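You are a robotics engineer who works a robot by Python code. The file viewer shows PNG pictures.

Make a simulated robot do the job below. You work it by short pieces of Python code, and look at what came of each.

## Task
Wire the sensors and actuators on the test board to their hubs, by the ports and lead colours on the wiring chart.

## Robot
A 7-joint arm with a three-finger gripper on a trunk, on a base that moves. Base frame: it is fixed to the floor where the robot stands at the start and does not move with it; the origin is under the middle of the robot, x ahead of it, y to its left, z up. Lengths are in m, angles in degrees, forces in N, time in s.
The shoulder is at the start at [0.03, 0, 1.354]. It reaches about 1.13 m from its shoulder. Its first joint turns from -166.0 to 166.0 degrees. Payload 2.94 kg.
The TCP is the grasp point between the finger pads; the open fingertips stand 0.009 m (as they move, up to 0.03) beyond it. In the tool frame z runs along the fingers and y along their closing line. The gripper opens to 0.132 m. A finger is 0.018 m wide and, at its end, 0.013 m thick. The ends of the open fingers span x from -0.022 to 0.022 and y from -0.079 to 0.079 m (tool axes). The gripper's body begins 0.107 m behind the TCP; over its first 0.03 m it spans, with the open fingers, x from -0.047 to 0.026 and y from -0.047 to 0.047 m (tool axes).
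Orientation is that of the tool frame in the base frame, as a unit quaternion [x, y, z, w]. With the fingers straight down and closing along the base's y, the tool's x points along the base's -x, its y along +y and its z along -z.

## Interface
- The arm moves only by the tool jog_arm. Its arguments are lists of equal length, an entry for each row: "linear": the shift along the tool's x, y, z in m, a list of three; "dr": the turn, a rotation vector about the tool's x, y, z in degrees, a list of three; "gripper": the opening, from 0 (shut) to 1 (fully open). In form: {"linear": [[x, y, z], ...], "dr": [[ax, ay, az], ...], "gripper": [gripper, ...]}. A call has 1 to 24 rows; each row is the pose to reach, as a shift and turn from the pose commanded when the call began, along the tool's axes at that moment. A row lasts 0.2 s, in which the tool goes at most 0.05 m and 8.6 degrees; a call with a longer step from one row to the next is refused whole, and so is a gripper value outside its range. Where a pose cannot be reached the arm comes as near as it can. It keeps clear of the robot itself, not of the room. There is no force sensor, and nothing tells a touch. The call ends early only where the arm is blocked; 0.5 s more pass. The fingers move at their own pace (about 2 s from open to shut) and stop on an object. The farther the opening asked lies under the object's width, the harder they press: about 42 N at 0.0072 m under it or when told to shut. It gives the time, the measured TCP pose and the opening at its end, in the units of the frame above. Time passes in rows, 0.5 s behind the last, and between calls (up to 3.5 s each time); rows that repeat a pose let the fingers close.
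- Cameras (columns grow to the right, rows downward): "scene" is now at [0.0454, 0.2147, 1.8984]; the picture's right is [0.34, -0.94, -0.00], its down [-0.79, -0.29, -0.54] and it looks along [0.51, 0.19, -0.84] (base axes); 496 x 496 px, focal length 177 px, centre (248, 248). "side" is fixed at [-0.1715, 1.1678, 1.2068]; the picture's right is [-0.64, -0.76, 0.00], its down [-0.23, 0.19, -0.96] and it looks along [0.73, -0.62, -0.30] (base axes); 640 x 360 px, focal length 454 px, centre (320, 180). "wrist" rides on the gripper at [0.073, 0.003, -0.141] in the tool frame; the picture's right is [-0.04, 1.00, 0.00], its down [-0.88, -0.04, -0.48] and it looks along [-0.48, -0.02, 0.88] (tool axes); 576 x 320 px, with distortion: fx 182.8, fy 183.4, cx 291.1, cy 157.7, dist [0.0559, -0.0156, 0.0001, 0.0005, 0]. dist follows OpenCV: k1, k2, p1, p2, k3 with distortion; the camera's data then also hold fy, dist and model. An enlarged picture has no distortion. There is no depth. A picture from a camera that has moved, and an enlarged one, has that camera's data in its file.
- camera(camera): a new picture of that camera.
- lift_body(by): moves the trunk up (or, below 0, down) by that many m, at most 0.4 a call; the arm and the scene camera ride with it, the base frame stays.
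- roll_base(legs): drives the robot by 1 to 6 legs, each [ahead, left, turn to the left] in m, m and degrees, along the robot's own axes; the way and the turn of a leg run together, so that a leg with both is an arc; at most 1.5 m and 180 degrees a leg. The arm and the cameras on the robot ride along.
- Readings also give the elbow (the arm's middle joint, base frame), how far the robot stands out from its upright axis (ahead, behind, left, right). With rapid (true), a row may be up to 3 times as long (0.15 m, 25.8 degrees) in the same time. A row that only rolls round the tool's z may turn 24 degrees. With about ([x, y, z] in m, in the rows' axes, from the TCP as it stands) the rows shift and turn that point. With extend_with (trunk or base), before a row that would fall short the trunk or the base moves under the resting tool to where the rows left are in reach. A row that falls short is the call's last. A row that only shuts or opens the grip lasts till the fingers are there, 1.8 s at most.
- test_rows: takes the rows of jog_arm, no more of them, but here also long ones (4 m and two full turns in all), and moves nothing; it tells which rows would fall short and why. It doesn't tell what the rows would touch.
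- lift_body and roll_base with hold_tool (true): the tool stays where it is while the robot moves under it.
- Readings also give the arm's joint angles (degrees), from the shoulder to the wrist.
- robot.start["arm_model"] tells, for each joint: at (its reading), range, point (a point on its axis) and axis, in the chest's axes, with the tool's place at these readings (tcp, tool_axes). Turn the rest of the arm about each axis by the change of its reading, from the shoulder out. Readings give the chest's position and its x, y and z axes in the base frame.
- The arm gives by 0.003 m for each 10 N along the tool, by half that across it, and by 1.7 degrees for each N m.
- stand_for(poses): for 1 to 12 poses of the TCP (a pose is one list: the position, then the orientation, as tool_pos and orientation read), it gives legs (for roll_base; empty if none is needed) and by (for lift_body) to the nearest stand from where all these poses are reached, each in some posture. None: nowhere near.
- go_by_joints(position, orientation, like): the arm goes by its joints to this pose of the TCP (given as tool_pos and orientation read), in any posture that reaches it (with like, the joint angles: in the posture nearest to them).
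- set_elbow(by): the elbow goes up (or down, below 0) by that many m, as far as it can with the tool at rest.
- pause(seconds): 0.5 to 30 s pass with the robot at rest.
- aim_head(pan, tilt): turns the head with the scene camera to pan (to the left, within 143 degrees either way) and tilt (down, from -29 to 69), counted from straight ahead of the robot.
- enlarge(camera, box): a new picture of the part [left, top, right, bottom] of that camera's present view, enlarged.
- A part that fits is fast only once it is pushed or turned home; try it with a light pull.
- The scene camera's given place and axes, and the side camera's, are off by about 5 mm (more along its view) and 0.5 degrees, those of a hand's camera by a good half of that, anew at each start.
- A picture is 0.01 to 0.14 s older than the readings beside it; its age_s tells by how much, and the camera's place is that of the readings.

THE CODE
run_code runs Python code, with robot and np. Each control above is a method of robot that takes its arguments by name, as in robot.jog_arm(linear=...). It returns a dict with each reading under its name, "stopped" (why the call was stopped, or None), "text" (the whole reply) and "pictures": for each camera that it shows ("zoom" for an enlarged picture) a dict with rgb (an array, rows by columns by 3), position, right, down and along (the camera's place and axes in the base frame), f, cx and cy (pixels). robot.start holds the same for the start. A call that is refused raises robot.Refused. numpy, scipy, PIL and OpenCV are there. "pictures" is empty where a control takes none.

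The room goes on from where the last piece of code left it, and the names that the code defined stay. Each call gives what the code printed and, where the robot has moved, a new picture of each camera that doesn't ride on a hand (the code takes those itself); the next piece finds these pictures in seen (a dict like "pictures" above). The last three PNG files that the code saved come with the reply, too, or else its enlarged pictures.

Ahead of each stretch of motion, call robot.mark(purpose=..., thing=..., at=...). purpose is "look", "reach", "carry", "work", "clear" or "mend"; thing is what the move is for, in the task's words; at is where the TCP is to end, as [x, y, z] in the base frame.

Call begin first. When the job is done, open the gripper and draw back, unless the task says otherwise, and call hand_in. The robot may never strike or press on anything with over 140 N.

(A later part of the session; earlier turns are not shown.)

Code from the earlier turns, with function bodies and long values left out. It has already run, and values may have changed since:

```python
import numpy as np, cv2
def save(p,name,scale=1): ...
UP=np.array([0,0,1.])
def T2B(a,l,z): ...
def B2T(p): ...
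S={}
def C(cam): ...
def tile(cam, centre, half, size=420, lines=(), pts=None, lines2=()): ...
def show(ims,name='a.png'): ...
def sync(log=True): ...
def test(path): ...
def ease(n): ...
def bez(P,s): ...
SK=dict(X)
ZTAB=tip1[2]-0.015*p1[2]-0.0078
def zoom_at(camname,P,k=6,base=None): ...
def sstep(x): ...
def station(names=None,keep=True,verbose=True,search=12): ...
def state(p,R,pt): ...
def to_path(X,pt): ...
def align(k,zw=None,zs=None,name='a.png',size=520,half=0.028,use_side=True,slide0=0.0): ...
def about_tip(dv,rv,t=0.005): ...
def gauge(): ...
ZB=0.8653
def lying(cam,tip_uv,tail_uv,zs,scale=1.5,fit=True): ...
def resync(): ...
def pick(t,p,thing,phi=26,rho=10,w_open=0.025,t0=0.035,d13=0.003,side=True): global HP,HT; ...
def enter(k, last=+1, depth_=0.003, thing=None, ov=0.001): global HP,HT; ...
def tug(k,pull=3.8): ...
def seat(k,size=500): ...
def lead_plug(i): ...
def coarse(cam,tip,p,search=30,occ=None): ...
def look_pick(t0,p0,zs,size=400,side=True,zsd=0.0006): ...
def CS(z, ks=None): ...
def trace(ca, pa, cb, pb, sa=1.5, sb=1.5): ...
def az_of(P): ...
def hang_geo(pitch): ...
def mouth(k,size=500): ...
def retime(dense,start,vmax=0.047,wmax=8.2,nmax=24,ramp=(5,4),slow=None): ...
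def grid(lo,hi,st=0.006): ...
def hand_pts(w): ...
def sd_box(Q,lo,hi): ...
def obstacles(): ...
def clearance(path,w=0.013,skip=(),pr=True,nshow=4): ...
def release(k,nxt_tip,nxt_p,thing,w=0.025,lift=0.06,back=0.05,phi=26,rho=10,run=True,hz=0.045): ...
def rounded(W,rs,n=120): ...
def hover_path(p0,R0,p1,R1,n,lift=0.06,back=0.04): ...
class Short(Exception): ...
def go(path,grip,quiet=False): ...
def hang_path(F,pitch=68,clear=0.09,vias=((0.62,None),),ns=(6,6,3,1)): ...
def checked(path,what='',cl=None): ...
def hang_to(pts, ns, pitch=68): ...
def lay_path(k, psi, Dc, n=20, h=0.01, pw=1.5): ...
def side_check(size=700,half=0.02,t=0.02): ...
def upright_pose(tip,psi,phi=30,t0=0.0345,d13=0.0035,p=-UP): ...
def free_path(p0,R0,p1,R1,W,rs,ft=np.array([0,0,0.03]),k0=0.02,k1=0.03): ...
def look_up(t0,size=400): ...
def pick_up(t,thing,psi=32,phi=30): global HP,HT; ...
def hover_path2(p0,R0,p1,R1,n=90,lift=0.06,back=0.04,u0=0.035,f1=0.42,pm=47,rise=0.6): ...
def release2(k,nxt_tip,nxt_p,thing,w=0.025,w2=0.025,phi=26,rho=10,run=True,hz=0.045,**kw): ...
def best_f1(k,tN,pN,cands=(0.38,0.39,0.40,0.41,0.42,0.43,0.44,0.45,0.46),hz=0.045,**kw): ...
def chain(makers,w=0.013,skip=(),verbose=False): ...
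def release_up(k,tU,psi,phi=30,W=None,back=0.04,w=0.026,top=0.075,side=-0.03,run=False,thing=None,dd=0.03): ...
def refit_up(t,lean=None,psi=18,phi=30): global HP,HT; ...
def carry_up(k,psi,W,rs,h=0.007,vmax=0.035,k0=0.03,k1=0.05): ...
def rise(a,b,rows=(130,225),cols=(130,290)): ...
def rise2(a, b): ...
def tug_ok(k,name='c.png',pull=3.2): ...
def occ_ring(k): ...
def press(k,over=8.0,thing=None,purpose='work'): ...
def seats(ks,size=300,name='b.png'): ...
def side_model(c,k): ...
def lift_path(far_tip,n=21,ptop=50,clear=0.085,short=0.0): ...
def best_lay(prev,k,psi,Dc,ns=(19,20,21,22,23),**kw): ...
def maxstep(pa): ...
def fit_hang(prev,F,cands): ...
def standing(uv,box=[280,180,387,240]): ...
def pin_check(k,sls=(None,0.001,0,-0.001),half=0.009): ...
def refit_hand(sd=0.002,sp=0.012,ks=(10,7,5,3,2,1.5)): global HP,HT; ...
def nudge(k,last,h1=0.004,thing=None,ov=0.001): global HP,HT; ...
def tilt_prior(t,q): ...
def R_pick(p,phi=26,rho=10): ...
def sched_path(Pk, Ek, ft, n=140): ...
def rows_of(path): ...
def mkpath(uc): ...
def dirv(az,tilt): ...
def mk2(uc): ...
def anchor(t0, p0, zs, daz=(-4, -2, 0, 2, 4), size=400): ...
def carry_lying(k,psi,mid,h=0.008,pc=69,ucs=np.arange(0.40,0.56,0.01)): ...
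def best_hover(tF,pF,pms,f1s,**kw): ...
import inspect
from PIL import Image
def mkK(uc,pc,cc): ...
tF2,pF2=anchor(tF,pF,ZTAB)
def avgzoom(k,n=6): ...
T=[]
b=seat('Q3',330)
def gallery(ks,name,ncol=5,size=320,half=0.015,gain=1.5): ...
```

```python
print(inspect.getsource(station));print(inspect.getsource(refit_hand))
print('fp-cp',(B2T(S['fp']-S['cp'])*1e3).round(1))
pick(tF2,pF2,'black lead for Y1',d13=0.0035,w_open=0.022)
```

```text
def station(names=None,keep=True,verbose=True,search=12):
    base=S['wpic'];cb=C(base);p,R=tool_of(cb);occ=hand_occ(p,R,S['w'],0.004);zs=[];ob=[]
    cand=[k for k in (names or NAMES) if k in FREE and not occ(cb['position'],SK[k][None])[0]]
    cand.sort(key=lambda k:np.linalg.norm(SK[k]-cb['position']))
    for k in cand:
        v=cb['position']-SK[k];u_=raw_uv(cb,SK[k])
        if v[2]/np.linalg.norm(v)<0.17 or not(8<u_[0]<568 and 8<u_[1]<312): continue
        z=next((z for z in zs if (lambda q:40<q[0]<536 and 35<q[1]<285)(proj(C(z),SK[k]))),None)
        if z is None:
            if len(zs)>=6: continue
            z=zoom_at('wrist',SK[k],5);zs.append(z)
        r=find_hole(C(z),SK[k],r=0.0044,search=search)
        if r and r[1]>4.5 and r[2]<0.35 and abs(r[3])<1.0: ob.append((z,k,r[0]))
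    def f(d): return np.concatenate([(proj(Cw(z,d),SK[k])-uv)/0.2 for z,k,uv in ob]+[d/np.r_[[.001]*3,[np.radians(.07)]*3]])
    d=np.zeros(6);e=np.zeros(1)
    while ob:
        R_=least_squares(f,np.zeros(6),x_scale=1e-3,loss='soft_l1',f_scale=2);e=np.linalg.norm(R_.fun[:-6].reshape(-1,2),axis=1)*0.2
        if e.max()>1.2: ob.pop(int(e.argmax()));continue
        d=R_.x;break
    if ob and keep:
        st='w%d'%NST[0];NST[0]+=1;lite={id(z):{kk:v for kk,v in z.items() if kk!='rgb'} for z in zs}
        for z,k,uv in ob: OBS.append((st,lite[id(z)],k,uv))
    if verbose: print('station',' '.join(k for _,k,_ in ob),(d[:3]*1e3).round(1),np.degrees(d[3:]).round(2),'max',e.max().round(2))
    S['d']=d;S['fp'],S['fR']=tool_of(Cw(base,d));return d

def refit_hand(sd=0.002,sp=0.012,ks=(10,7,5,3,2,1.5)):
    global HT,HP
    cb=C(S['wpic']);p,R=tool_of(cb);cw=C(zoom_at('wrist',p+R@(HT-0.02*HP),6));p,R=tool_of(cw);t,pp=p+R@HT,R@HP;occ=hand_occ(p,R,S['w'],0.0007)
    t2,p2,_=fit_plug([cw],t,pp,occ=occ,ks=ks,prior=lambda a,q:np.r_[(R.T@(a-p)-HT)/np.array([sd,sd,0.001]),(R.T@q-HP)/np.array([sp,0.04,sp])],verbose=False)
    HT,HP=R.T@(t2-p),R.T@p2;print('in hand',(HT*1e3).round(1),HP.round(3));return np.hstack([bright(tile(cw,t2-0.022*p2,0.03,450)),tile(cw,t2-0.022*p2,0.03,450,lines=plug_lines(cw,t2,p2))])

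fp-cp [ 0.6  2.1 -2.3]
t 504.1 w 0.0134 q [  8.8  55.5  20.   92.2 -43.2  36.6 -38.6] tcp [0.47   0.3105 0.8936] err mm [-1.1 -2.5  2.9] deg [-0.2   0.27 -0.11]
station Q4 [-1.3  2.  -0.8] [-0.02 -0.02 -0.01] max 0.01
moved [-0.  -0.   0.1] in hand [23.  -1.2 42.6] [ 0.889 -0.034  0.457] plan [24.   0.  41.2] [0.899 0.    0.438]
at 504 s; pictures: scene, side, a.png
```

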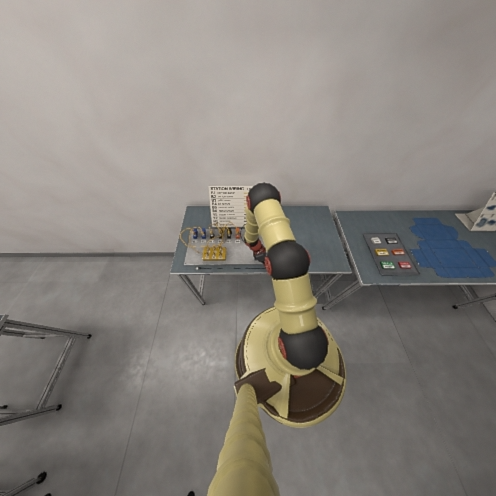

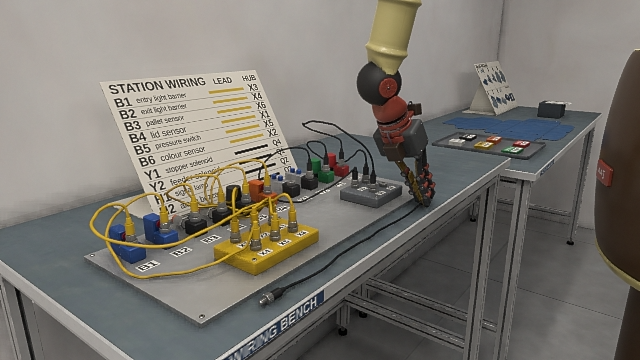

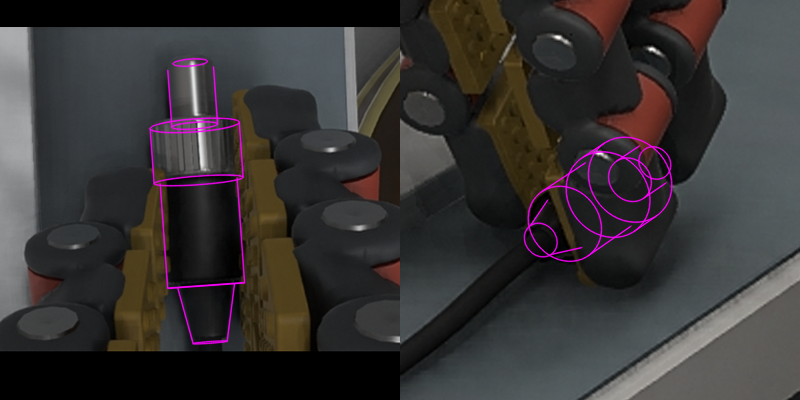

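```python
HT=np.array([0.023,0.0,0.0426]);HP=np.array([0.889,0,0.457]);HP/=np.linalg.norm(HP)
show([refit_hand(ks=(4,3,2,1.5))])
zl=zoom_at('side',T2B(0.465,0.78,ZTAB+0.008),6);save(zl,'b.png',1.5)
```

```text
in hand [23.1  0.1 42.7] [ 0.888 -0.002  0.459]
at 504 s; pictures: a.png, b.png
```

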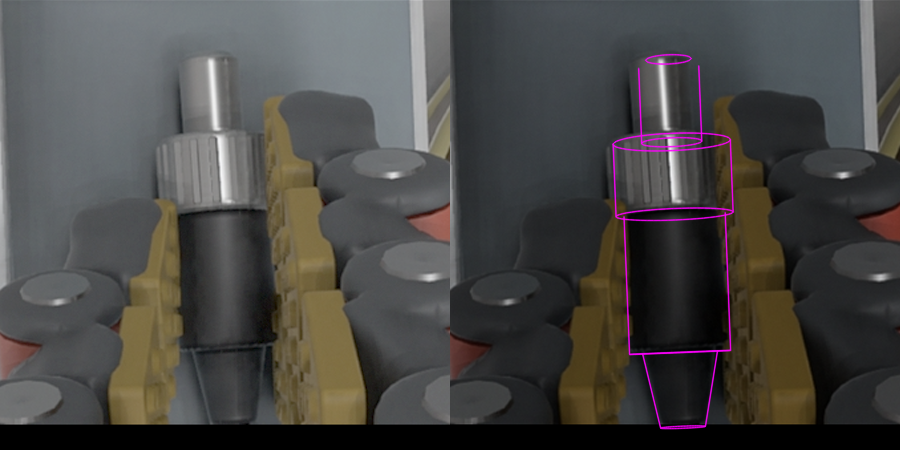

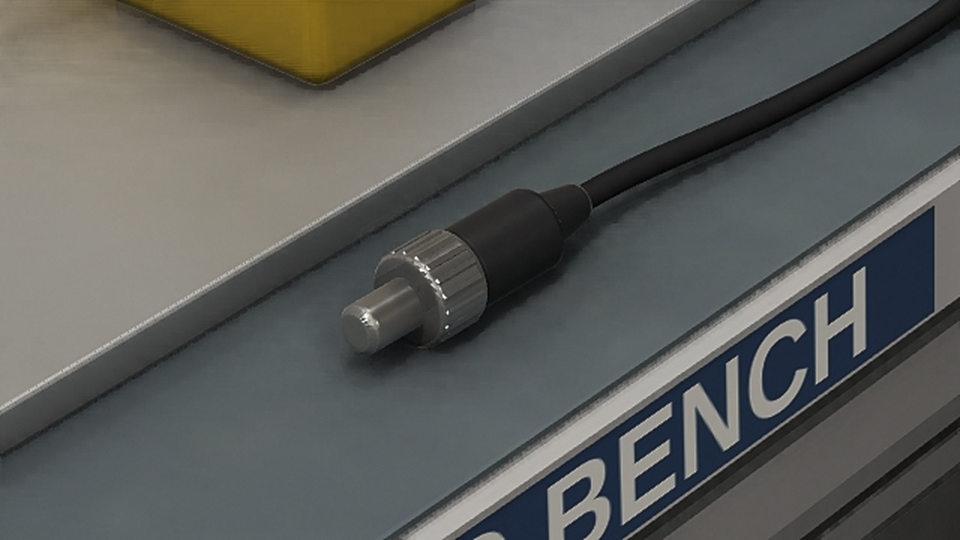

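```python
HT=np.array([0.0232,-0.0011,0.0426]);HP=np.array([0.889,-0.02,0.457]);HP/=np.linalg.norm(HP)
im=refit_hand(sd=0.0007,ks=(2,1.5));show([im])
tL,pL=lying(zl,(358,330),(588,197),ZTAB)
def lift_left(far_c,n=22,ptop=50,clear=0.075):
    x0=state(S['cp'],S['cR'],HT);P0=x0[:3];off,drop=hang_geo(ptop);Pl=np.r_[(far_c-off*az_of(far_c))[:2],ZTAB+0.393+drop-hang_geo(50)[1]];Pt=Pl+clear*UP
    dd=np.r_[(Pl-P0)[:2],0];pts=[bez([P0,P0+0.17*UP+0.07*dd,Pl-0.48*dd-0.05*UP,Pl-0.06*dd-0.03*UP],s_) for s_ in np.linspace(0,1,40)]
    pts+=[bez([pts[-1],Pl-0.025*UP,Pl+0.02*UP,Pt],s_) for s_ in np.linspace(0,1,14)[1:]];pts=np.array(pts)
    L=np.r_[0,np.cumsum(np.linalg.norm(np.diff(pts,axis=0),axis=1)*np.r_[np.ones(33),np.linspace(1,1.9,len(pts)-34)])];L/=L[-1]
    t=np.arange(1,n+1)/n;u=0.35*ease(n)+0.65*t;u[0]*=0.5;u[1]*=0.85;X=[]
    for s_ in u:
        P=np.array([np.interp(s_,L,pts[:,i]) for i in range(3)]);k=np.clip((s_-0.02)/0.8,0,1);k=0.5*k+0.5*sstep(k);kb=np.clip((s_-0.02)/0.4,0,1)
        X.append(np.r_[P,x0[3]+(ptop-x0[3])*k,x0[4]*(1-sstep(kb)),x0[5]*(1-k)])
    return to_path(X,HT)
Fc=tL-0.035*pL
out=chain([lambda:lift_left(Fc,n=23),lambda:hang_to([(0.482,0.60,0.925),(0.528,0.52,0.895),(0.528,0.52,ZB),(0.528,0.52,ZB-0.012)],(5,3,3,1)),lambda:lay_path('Y1',4,[(0.62,0.52),(0.73,0.52)],n=21)],verbose=True)
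print(test(out[0]))
```

```text
in hand [22.8 -1.2 43.1] [ 0.886 -0.032  0.462]
lying tip [0.468  0.8044 0.8653] az 88.7 len 0.0511
-- 23 [0.039 7.661]
max dq [4. 6. 1. 4. 7. 3. 6.] min [-22.  -9.  27.  81. -40.  -0. -43.] max [  8.  47.  37. 115.   4.  39.  -0.] end [-22.  -9.  27. 111.   0.  11.  -0.   0.] err 0.4
   min|J6| 0.3
clear: fingers-board 9 mm @0; fingers-table 11 mm @0; fingers-plugQ3 23 mm @0; fingers-hubQ 24 mm @0
[0.467 0.276 0.875] [106.  24. -76.] [  8.  47.  36.  81. -40.  39. -43.   0.]
[0.466 0.284 0.904] [105.  24. -74.] [  8.  42.  36.  84. -39.  39. -41.   0.]
[0.465 0.298 0.939] [103.  21. -71.] [  7.  36.  37.  88. -37.  37. -40.   0.]
[0.463 0.313 0.967] [100.  19. -68.] [  7.  31.  37.  91. -33.  36. -39.   0.]
[0.461 0.331 0.995] [ 97.  15. -64.] [  7.  26.  36.  94. -28.  34. -40.   0.]
[0.459 0.352 1.023] [ 94.  11. -59.] [  7.  21.  36.  98. -22.  31. -40.   0.]
[0.456 0.376 1.051] [ 91.   7. -54.] [  7.  16.  35. 101. -15.  29. -41.   0.]
[0.453 0.403 1.078] [ 86.   4. -49.] [  6.  12.  35. 104.  -8.  26. -42.   0.]
[0.45  0.433 1.104] [ 82.   1. -43.] [  5.   7.  34. 107.  -2.  23. -41.   0.]
[0.447 0.464 1.127] [ 78.   0. -37.] [  2.   4.  34. 110.   0.  21. -37.   0.]
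[0.443 0.498 1.149] [ 73.   0. -31.] [ -2.   0.  33. 112.   0.  18. -31.   0.]
[0.44  0.533 1.169] [ 69.   0. -26.] [ -5.  -2.  32. 114.  -0.  15. -26.   0.]
[0.436 0.569 1.186] [ 65.   0. -20.] [ -9.  -4.  32. 115.  -0.  11. -20.   0.]
[0.432 0.606 1.2  ] [ 61.   0. -15.] [-12.  -4.  32. 115.   0.   8. -15.   0.]
[0.428 0.643 1.211] [ 57.   0. -10.] [-15.  -4.  32. 115.   0.   5. -10.   0.]
[0.425 0.675 1.217] [54.  0. -6.] [-18.  -4.  32. 114.   1.   2.  -7.   0.]
[0.422 0.704 1.223] [52.  0. -3.] [-20.  -3.  32. 114.   3.  -0.  -6.   0.]
[0.42  0.718 1.242] [50.  0. -0.] [-21.  -4.  31. 114.   4.  -0.  -4.   0.]
[0.42  0.722 1.263] [50.  0.  0.] [-21.  -5.  30. 113.   3.   2.  -3.   0.]
[0.419 0.723 1.282] [50.  0.  0.] [-21.  -7.  29. 112.   0.   5.  -0.   0.]
[0.419 0.724 1.298] [50.  0.  0.] [-22.  -8.  28. 112.   0.   7.  -0.   0.]
[0.419 0.724 1.313] [50.  0.  0.] [-22.  -8.  27. 112.   0.   9.  -0.   0.]
[0.419 0.724 1.325] [50.  0.  0.] [-22.  -9.  27. 111.   0.  11.  -0.   0.]
-- 17 [0.03  4.073]
max dq [3. 1. 0. 0. 0. 4. 0.] min [-21. -13.  25. 111.  -0.  12.  -0.] max [  1.  -9.  28. 113.   0.  33.  -0.] end [  1.  -9.  28. 113.   0.  26.  -0.   0.] err 0.0
   min|J6| 12.0
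clear: fingers-chart 1000 mm @0; body-chart 1000 mm @0; camera-chart 1000 mm @0; wrist-chart 1000 mm @0
[0.419 0.719 1.326] [51.  0.  0.] [-21.  -9.  27. 111.   0.  12.  -0.   0.]
[0.419 0.708 1.326] [52.  0.  0.] [-20. -10.  27. 111.  -0.  14.  -0.   0.]
[0.419 0.692 1.327] [54.  0.  0.] [-19. -11.  26. 111.  -0.  16.  -0.   0.]
[0.418 0.67  1.328] [56.  0.  0.] [-18. -11.  26. 112.  -0.  20.  -0.   0.]
[0.418 0.643 1.329] [59.  0.  0.] [-16. -12.  25. 112.  -0.  24.  -0.   0.]
[0.419 0.612 1.329] [62.  0.  0.] [-13. -13.  25. 111.  -0.  28.  -0.   0.]
[0.423 0.582 1.327] [64.  0.  0.] [-10. -13.  25. 111.  -0.  31.  -0.   0.]
[0.43  0.555 1.323] [66.  0.  0.] [ -7. -13.  25. 111.  -0.  32.  -0.   0.]
[0.436 0.532 1.317] [67.  0.  0.] [ -4. -12.  25. 111.  -0.  33.  -0.   0.]
[0.443 0.515 1.308] [68.  0.  0.] [ -2. -12.  26. 111.  -0.  33.  -0.   0.]
[0.45  0.504 1.299] [68.  0.  0.] [ -1. -11.  26. 112.   0.  31.  -0.   0.]
[0.454 0.496 1.288] [68.  0.  0.] [  0. -10.  27. 112.   0.  30.  -0.   0.]
[0.456 0.492 1.28 ] [68.  0.  0.] [  1. -10.  27. 112.   0.  29.  -0.   0.]
[0.456 0.492 1.273] [68.  0.  0.] [  1. -10.  27. 112.   0.  28.  -0.   0.]
[0.456 0.492 1.267] [68.  0.  0.] [  1.  -9.  28. 113.   0.  27.  -0.   0.]
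[0.456 0.492 1.264] [68.  0.  0.] [  1.  -9.  28. 113.   0.  27.  -0.   0.]
[0.456 0.492 1.262] [68.  0.  0.] [  1.  -9.  28. 113.   0.  26.  -0.   0.]
-- 21 [0.034 5.755]
max dq [ 1.  6.  2.  4.  2. 11.  0.] min [  1.  -8.  28.  82.  -0. -56.  -0.] max [  9.  51.  41. 114.  11.  26.   1.] end [  7.  51.  39.  82.  11. -56.   1.   0.] err 0.0
   min|J6| 2.7
clear: fingers-ringY1 18 mm @20; fingers-blkY1 26 mm @20; fingers-devY1 29 mm @20; fingers-plugQ1 30 mm @20
[0.459 0.493 1.259] [68.  0.  0.] [  1.  -8.  28. 112.   0.  26.  -0.   0.]
[0.468 0.493 1.253] [67.  0.  0.] [  1.  -8.  28. 112.   0.  24.  -0.   0.]
[0.483 0.494 1.242] [64.  0.  0.] [  2.  -7.  29. 113.   0.  19.  -0.   0.]
[0.502 0.495 1.228] [60.  0.  0.] [  2.  -5.  30. 113.   0.  12.  -0.   0.]
[0.526 0.497 1.211] [55.  0.  0.] [  3.  -3.  32. 114.   0.   3.  -0.   0.]
[0.552 0.498 1.192] [50.  0. -0.] [  4.   0.  34. 114.  -0.  -8.   0.   0.]
[0.58  0.498 1.171] [44.  0.  0.] [  4.   4.  36. 113.  -0. -19.   0.   0.]
[0.608 0.497 1.148] [39.  0. -0.] [  5.   9.  38. 111.  -0. -29.   0.   0.]
[0.634 0.494 1.123] [34.  0.  0.] [  6.  15.  39. 108.  -0. -38.   0.   0.]
[0.656 0.49  1.099] [30. -0. -0.] [  7.  21.  40. 104.   0. -45.   0.   0.]
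[0.675 0.484 1.074] [28.  0.  0.] [  8.  26.  41. 100.   0. -49.  -0.   0.]
[0.689 0.477 1.049] [28.  1.  1.] [  8.  30.  41.  97.   1. -50.  -0.   0.]
[0.7   0.47  1.025] [28.  2.  1.] [  9.  34.  41.  94.   2. -51.  -0.   0.]
[0.708 0.463 1.002] [28.  3.  2.] [  9.  38.  41.  92.   4. -52.  -0.   0.]
[0.713 0.458 0.98 ] [28.  5.  4.] [  9.  41.  40.  89.   6. -53.  -0.   0.]
[0.717 0.454 0.961] [28.  6.  5.] [  8.  44.  40.  87.   8. -54.   0.   0.]
[0.718 0.451 0.944] [28.  8.  6.] [  8.  46.  40.  86.  10. -54.   0.   0.]
[0.719 0.451 0.93 ] [28.  9.  7.] [  8.  48.  40.  84.  11. -55.   0.   0.]
[0.719 0.451 0.919] [28.  9.  7.] [  7.  50.  39.  83.  11. -55.   0.   0.]
[0.719 0.451 0.913] [28.  9.  7.] [  7.  51.  39.  83.  11. -56.   1.   0.]
[0.719 0.451 0.91 ] [28.  9.  7.] [  7.  51.  39.  82.  11. -56.   1.   0.]
every row is in reach
at 504 s; pictures: scene, side, a.png
```

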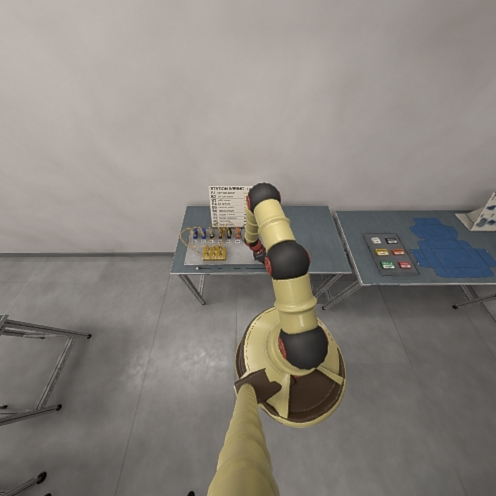

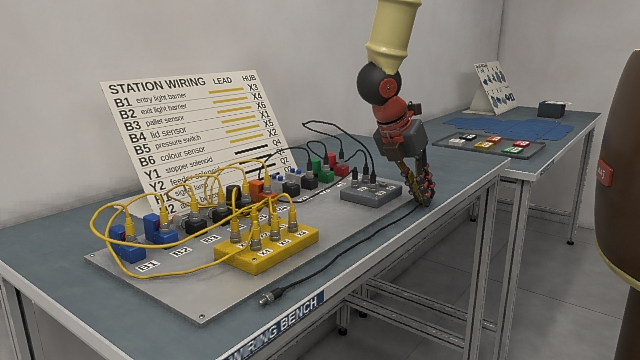

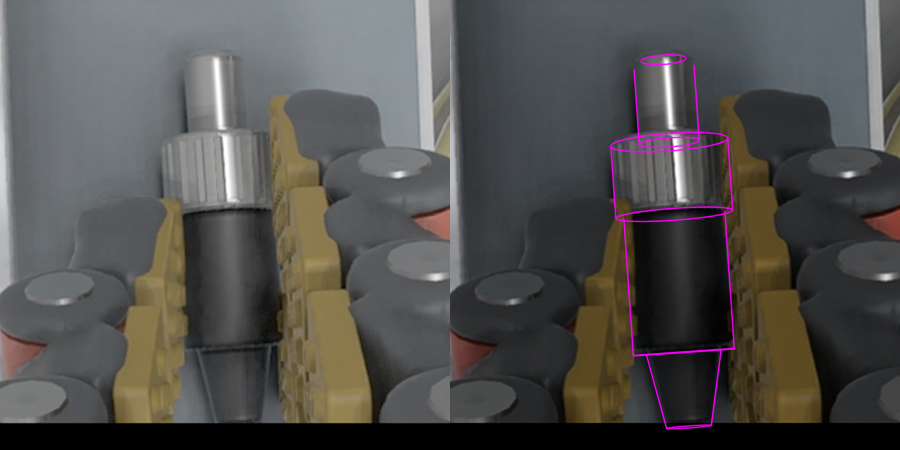

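```python
HP=np.array([0.887,-0.025,0.461]);HP/=np.linalg.norm(HP)
out=chain([lambda:lift_left(Fc,n=22,ptop=60,clear=0.07)])
pa=out[0];tx=test(pa);print(tx);assert 'every row' in tx
robot.mark(purpose='carry',thing='black lead for Y1',at=pa[-1][0].tolist())
go(pa,0)
for i,n_ in enumerate(['a.png','b.png']):
    z=robot.camera(camera='side')['pictures']['side'] if i==0 else zoom_at('scene',T2B(0.5,0.65,0.95),2.5)
    save(z,n_,2)
```

```text
-- 22 [0.041 7.675]
max dq [4. 6. 1. 4. 7. 3. 6.] min [-22.  -5.  25.  81. -40.  15. -43.] max [  8.  47.  36. 110.   0.  39.  -0.] end [-22.  -5.  25. 104.  -0.  26.  -0.   0.] err 0.0
   min|J6| 15.3
clear: fingers-board 10 mm @0; fingers-table 12 mm @0; fingers-plugQ3 23 mm @0; fingers-hubQ 24 mm @0
every row is in reach
t 509.7 w 0.0134 q [-21.5   2.1   8.9 114.3   0.2  24.7  -0.2] tcp [0.4091 0.7163 1.3797] err mm [-3.4 -2.9  2.6] deg [-0.14  0.33  0.05]
at 511 s; pictures: scene, side, a.png, b.png
```

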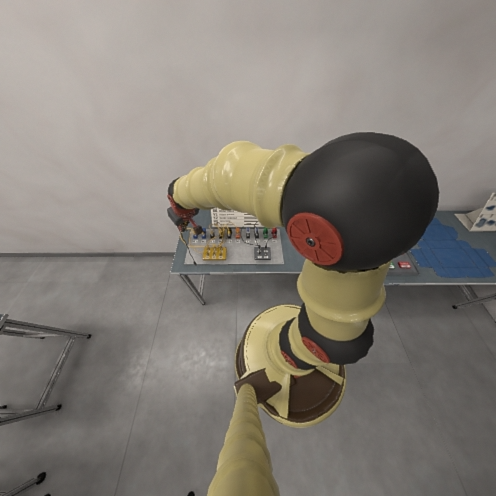

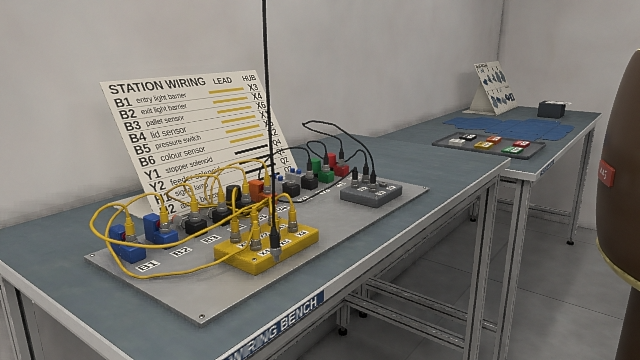

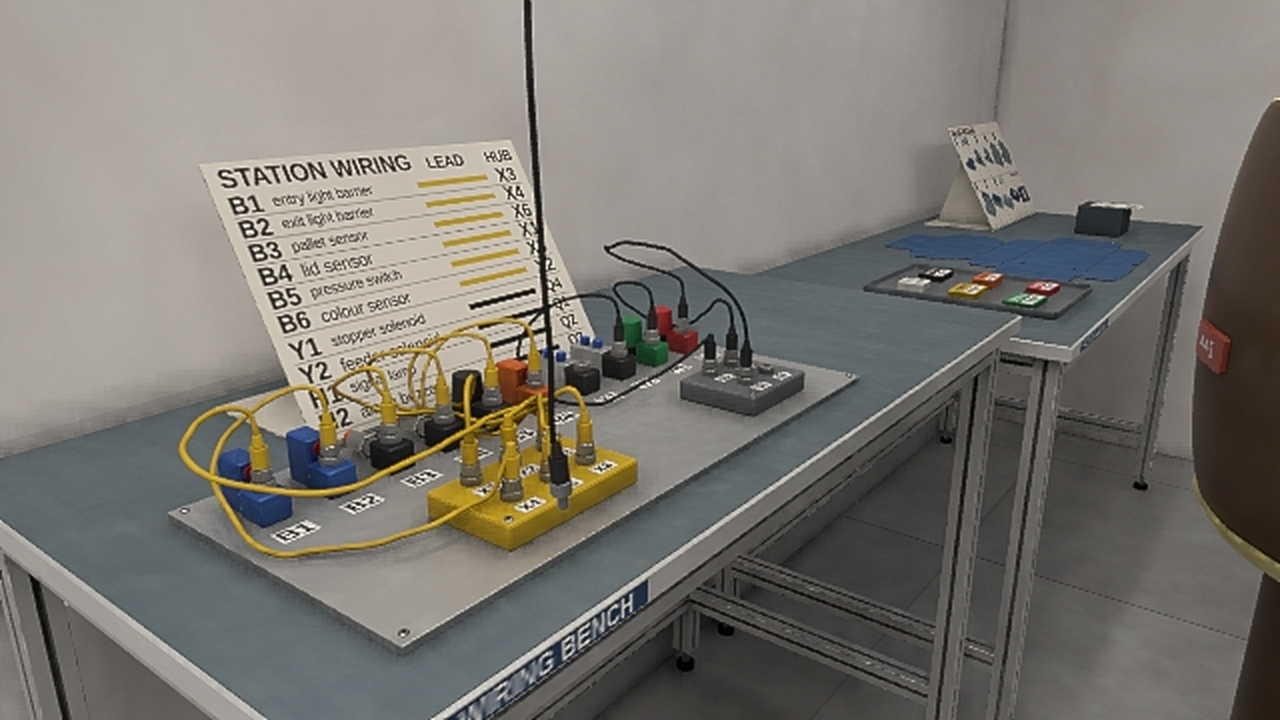

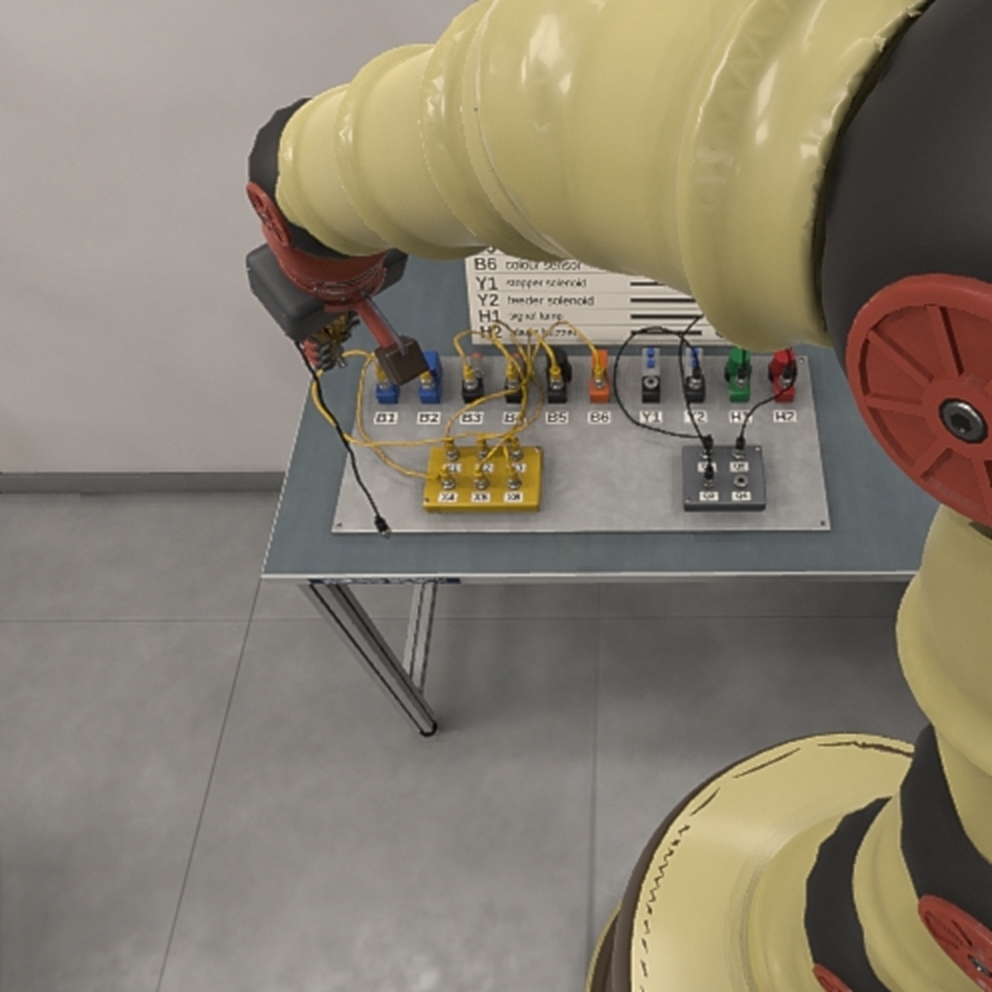

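```python
ph=hang_to([(0.484,0.60,0.915),(0.528,0.522,0.890),(0.528,0.522,ZB),(0.528,0.522,ZB-0.012)],(5,3,2,1))
pl=best_lay([ph],'Y1',-2,[(0.62,0.522),(0.73,0.522)],h=0.010)
out=chain([lambda:ph,lambda:pl]);print(test(ph))
```

```text
[(np.float64(3.9), 22), (np.float64(3.4), 21), (np.float64(1.8), 19), (np.float64(1.3), 23), (np.float64(1.0), 20)]
-- 16 [0.03  3.104]
max dq [3. 1. 0. 1. 0. 1. 0.] min [-21. -11.  25. 104.   0.  26.  -1.] max [  1.  -5.  28. 112.   1.  33.  -0.] end [  1.  -8.  28. 112.   0.  26.  -0.   0.] err 0.0
   min|J6| 26.5
clear: fingers-chart 1000 mm @0; body-chart 1000 mm @0; camera-chart 1000 mm @0; wrist-chart 1000 mm @0
-- 22 [0.033 5.371]
max dq [ 1.  5.  2.  3.  3. 10.  1.] min [  1.  -8.  28.  81.  -0. -55.  -2.] max [  8.  52.  41. 113.  21.  26.   0.] end [  4.  52.  39.  81.  21. -55.  -2.   0.] err 0.3
   min|J6| 3.9
clear: fingers-ringY1 18 mm @21; fingers-blkY1 26 mm @21; fingers-devY1 28 mm @21; fingers-plugQ1 37 mm @21
every row is in reach
at 512 s; pictures: scene, side
```

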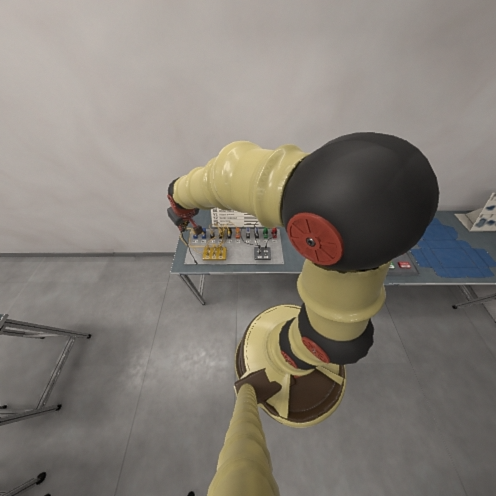

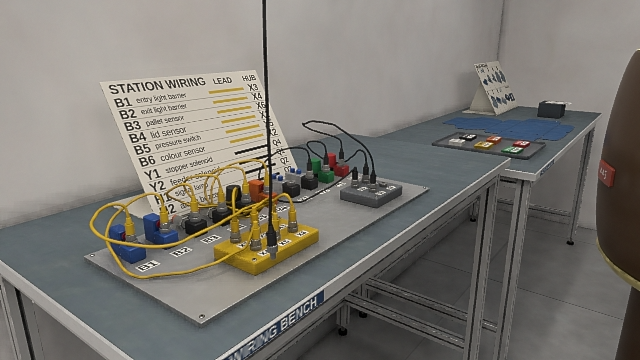

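```python
pl=best_lay([ph],'Y1',1,[(0.62,0.522),(0.73,0.522)],h=0.010,ns=(20,21,22,23))
robot.mark(purpose='carry',thing='black lead for Y1',at=pl[-1][0].tolist())
go(ph,0)
tx=test(pl);print(tx);assert 'every row' in tx
go(pl,0)
align('Y1',size=500,half=0.026,slide0=-0.003)
save(zoom_at('side',T2B(0.62,0.48,0.92),3),'b.png',1.5)
```

```text
[(np.float64(4.3), 22), (np.float64(3.1), 21), (np.float64(1.7), 23), (np.float64(0.6), 20)]
t 516.4 w 0.0134 q [  0.5  -1.7  13.5 121.8  -0.3  24.2   0.4] tcp [0.4576 0.495  1.3124] err mm [-3.1 -2.3  2.1] deg [-0.02 -0.03  0.17]
every row is in reach
t 521.8 w 0.0128 q [  6.   51.   38.1  84.5  15.7 -56.5  -0.3] tcp [0.691  0.4491 0.9526] err mm [-0.1 -2.4  2. ] deg [-0.1   0.29  0.37]
in hand [22.7 -1.4 43.3] [ 0.886 -0.037  0.462] shift [-0.2 -0.2  0.1] sock ok 0.86
side: slide -4.1 mm dz -0.6 score 4.51 (median 2.33), n 28
tip - socket (a,l,z) mm [-2.12 -0.26 10.64] lean deg [-0.2 -0.8] hand - cmd [-2.1 -0.2  0.7]
at 523 s; pictures: scene, side, a.png, b.png
```

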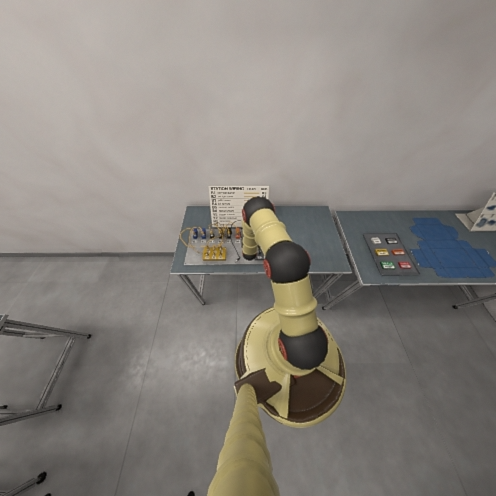

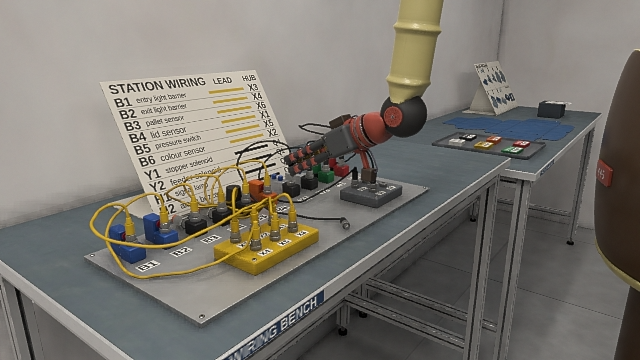

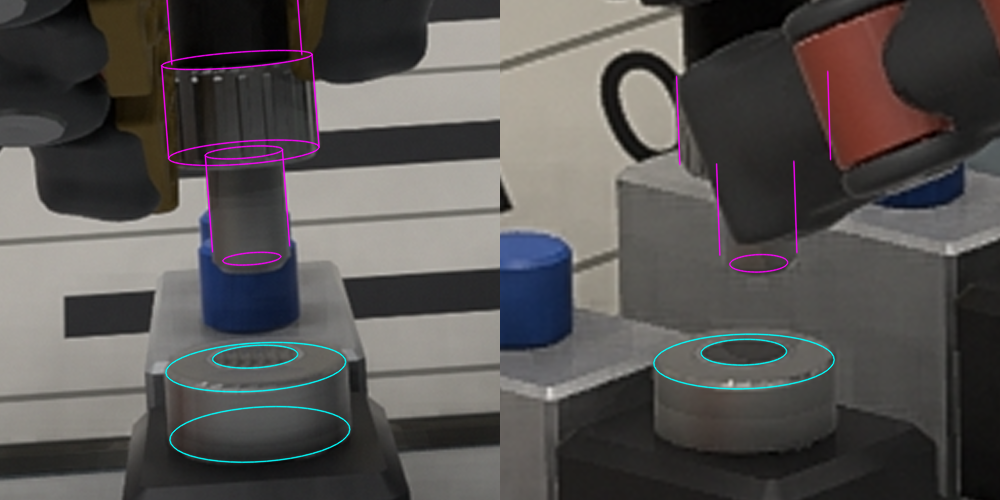

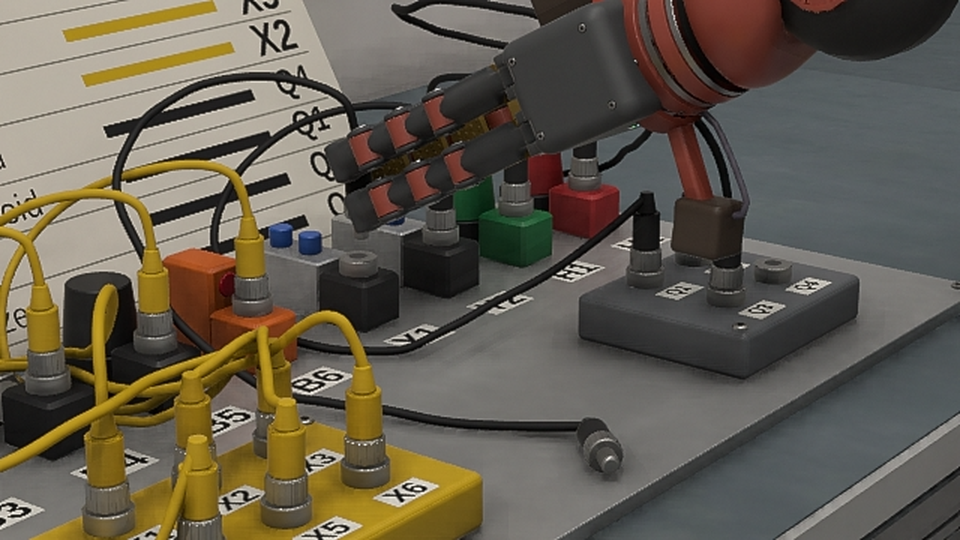

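```python
enter('Y1',last=+1,ov=0.0007);show(mouth('Y1'))
```

```text
aim fwd 2.0 left -0.3 (asked 0.0)
t 524.8 w 0.0128 q [  6.2  52.7  38.4  83.   14.7 -57.6   1.2] tcp [0.6914 0.4497 0.9427] err mm [-1.5 -1.7  5.9] deg [ 0.27 -0.2   0.48]
  gauge: rock 4.9 mrad, nose-up 0.27 deg, lag fwd -1.9 left -1.2 up 5.9
at 525 s; pictures: scene, side, a.png
```

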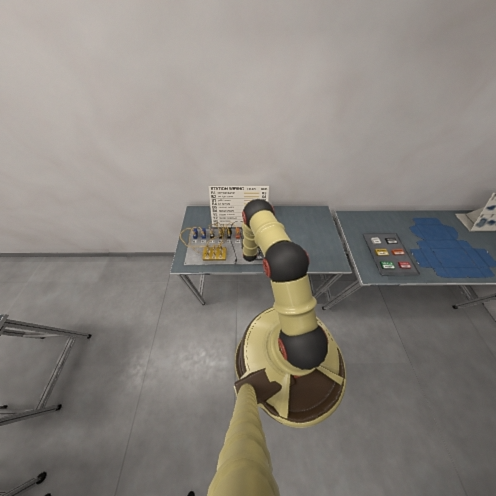

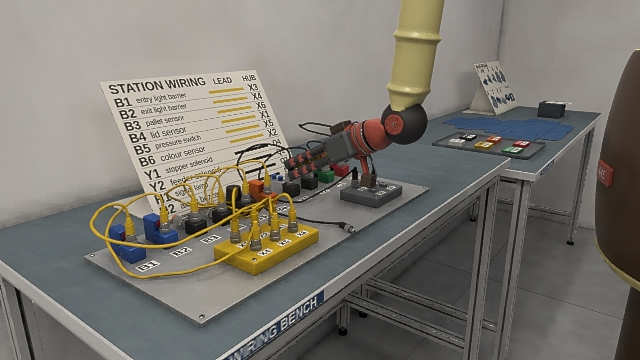

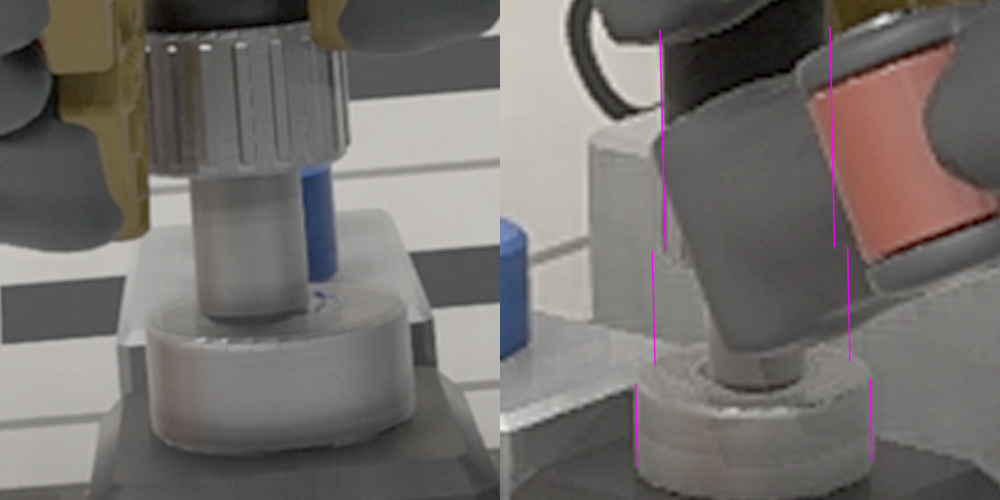

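```python
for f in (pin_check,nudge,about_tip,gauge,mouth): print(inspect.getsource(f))
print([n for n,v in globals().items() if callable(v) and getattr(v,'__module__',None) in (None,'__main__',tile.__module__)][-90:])
HT=np.array([0.0227,-0.0014,0.0433])
align('Y1',size=600,half=0.022,slide0=-0.003)
```

```text
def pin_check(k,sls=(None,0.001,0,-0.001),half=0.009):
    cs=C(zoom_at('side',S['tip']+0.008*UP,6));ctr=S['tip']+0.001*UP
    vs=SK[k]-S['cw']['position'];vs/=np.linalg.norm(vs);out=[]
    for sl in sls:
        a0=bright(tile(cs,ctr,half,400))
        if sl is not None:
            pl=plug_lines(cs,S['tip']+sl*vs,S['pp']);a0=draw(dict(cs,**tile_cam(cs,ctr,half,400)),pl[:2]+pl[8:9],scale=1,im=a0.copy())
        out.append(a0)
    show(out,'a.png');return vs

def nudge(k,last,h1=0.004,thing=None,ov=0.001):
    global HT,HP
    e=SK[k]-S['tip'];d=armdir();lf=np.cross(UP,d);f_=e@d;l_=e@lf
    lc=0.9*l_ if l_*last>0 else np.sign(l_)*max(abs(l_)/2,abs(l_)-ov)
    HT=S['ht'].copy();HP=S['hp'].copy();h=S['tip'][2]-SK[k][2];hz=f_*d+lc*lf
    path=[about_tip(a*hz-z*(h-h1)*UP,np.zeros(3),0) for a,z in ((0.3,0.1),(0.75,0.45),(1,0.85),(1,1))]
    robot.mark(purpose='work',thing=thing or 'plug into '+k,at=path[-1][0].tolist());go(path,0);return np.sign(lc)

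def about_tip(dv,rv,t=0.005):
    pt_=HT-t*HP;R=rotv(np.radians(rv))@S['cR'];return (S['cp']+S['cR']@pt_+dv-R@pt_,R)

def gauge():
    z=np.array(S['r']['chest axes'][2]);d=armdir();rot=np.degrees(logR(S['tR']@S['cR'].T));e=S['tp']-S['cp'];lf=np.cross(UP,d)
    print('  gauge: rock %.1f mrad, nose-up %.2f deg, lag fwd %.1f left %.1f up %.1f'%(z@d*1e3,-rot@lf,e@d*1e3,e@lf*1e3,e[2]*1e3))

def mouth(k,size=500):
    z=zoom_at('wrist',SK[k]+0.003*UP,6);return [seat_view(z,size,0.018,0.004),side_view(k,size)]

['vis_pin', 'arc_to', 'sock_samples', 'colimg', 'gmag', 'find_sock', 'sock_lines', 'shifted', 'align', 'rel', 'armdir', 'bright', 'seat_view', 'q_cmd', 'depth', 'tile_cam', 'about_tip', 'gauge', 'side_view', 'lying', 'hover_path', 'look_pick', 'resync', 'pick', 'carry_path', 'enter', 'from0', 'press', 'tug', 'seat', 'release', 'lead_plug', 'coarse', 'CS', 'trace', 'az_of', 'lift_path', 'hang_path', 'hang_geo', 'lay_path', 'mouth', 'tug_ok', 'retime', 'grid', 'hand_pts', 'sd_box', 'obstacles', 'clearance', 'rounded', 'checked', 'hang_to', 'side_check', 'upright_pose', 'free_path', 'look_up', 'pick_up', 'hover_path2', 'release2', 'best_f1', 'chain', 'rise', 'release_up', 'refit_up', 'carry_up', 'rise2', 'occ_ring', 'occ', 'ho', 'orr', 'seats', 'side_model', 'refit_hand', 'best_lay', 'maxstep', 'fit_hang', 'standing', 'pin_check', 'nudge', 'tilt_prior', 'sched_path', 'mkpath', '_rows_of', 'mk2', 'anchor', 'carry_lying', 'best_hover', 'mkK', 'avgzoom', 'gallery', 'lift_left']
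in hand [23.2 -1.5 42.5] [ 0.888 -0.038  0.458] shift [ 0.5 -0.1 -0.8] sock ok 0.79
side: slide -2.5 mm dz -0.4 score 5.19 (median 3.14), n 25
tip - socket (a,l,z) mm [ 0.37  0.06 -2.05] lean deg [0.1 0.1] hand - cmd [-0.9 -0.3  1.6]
at 526 s; pictures: a.png
```

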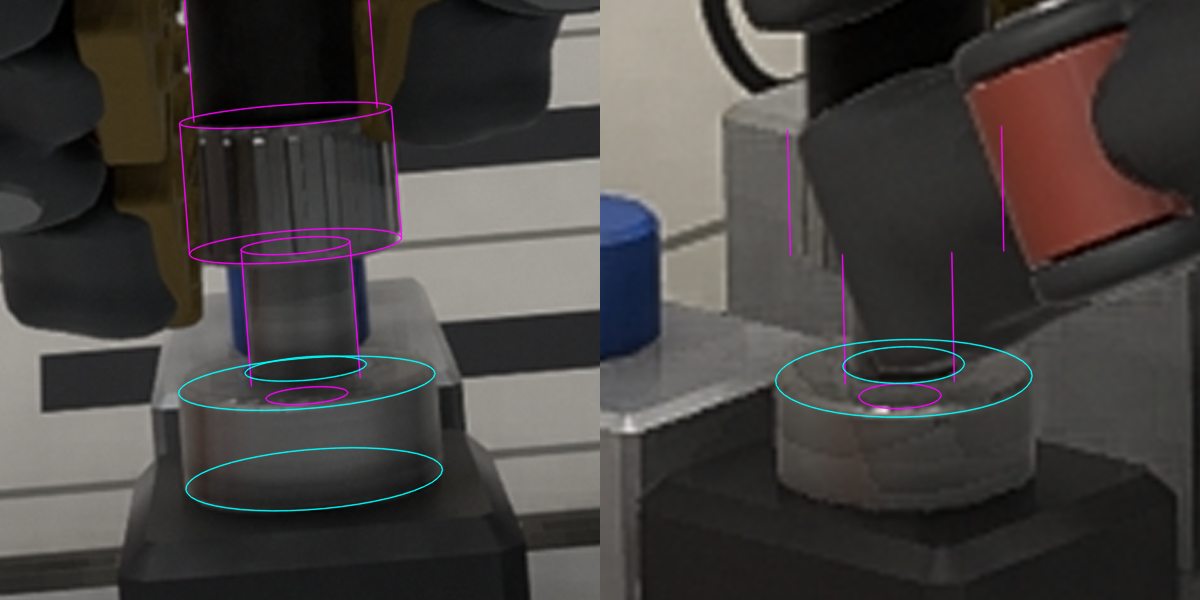

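```python
r=robot.camera(camera='wrist'); print(r['text'][:900])
show(mouth('Y1',600))
```

```text
taken
at 526 s; pictures: a.png
```

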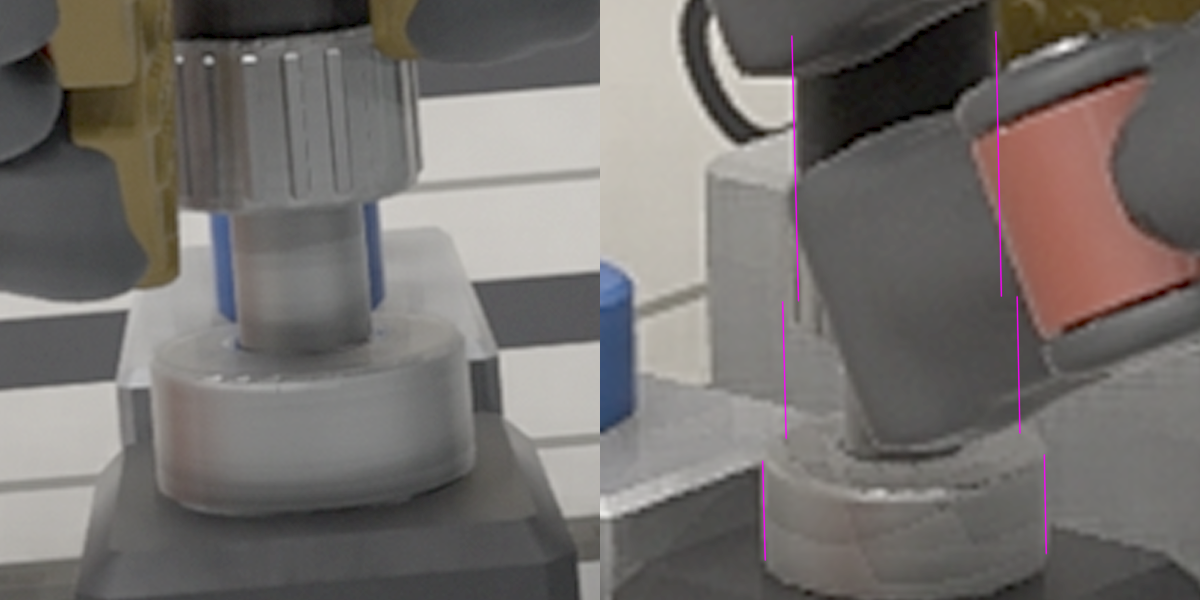

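```python
HT=S['ht'].copy();HP=S['hp'].copy();sync();gauge()
press('Y1',over=8.5);show(seat('Y1'))
```

```text
gauge: rock 4.9 mrad, nose-up 0.11 deg, lag fwd -1.5 left -3.5 up 4.1
t 528.0 w 0.0128 q [  6.1  54.5  38.3  81.4  15.1 -57.7   1. ] tcp [0.6917 0.4493 0.9323] err mm [ 1.3 -1.3 11.5] deg [ 0.17 -1.41  0.19]
  gauge: rock 3.2 mrad, nose-up 1.40 deg, lag fwd 0.9 left -1.6 up 11.5
at 528 s; pictures: scene, side, a.png
```

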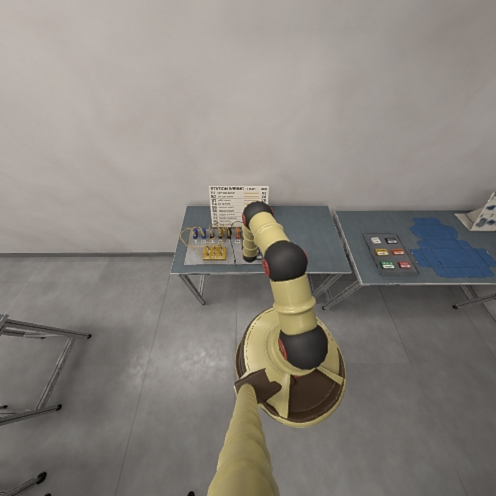

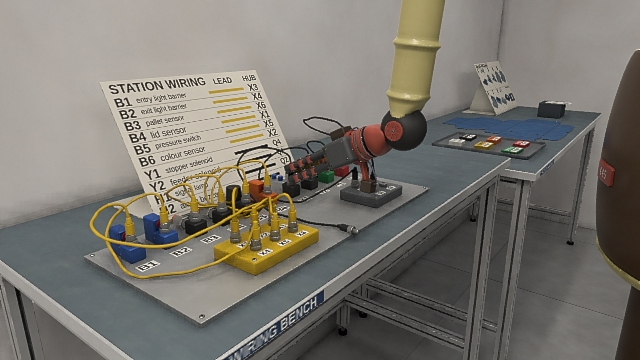

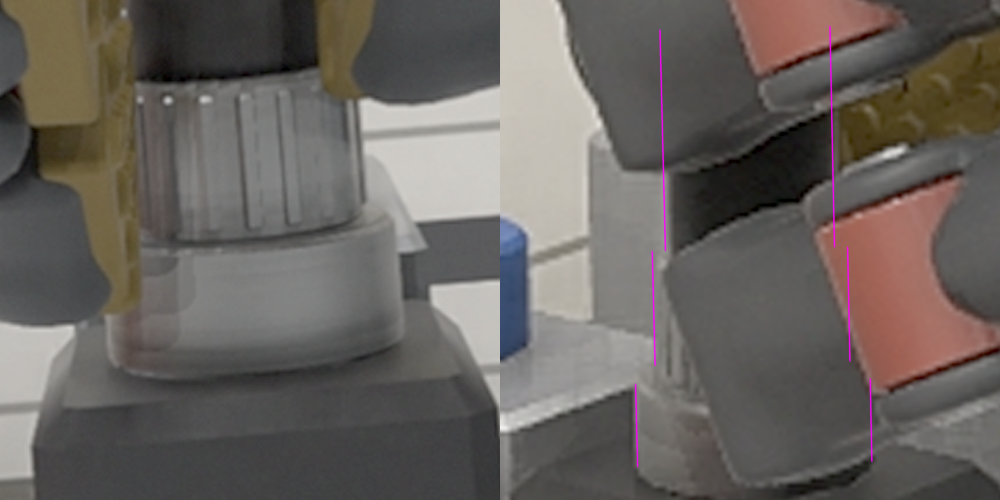

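```python
print(tug_ok('Y1',pull=2.9))
zf=zoom_at('side',T2B(0.53,0.51,ZB+0.008),6);save(zf,'b.png',1.5)
save(zoom_at('scene',T2B(0.62,0.5,0.88),5),'a.png',2)
```

```text
t 529.0 w 0.0128 q [  6.1  54.   38.6  81.8  15.1 -57.9   0.8] tcp [0.6926 0.4486 0.9312] err mm [-0.6 -3.  -0.4] deg [-0.24  0.19  0.32]
  gauge: rock 6.1 mrad, nose-up -0.25 deg, lag fwd -1.4 left -2.7 up -0.4
rose: reading -1.2 mm, picture 0.0 mm
True
at 529 s; pictures: scene, side, c.png, b.png, a.png
```

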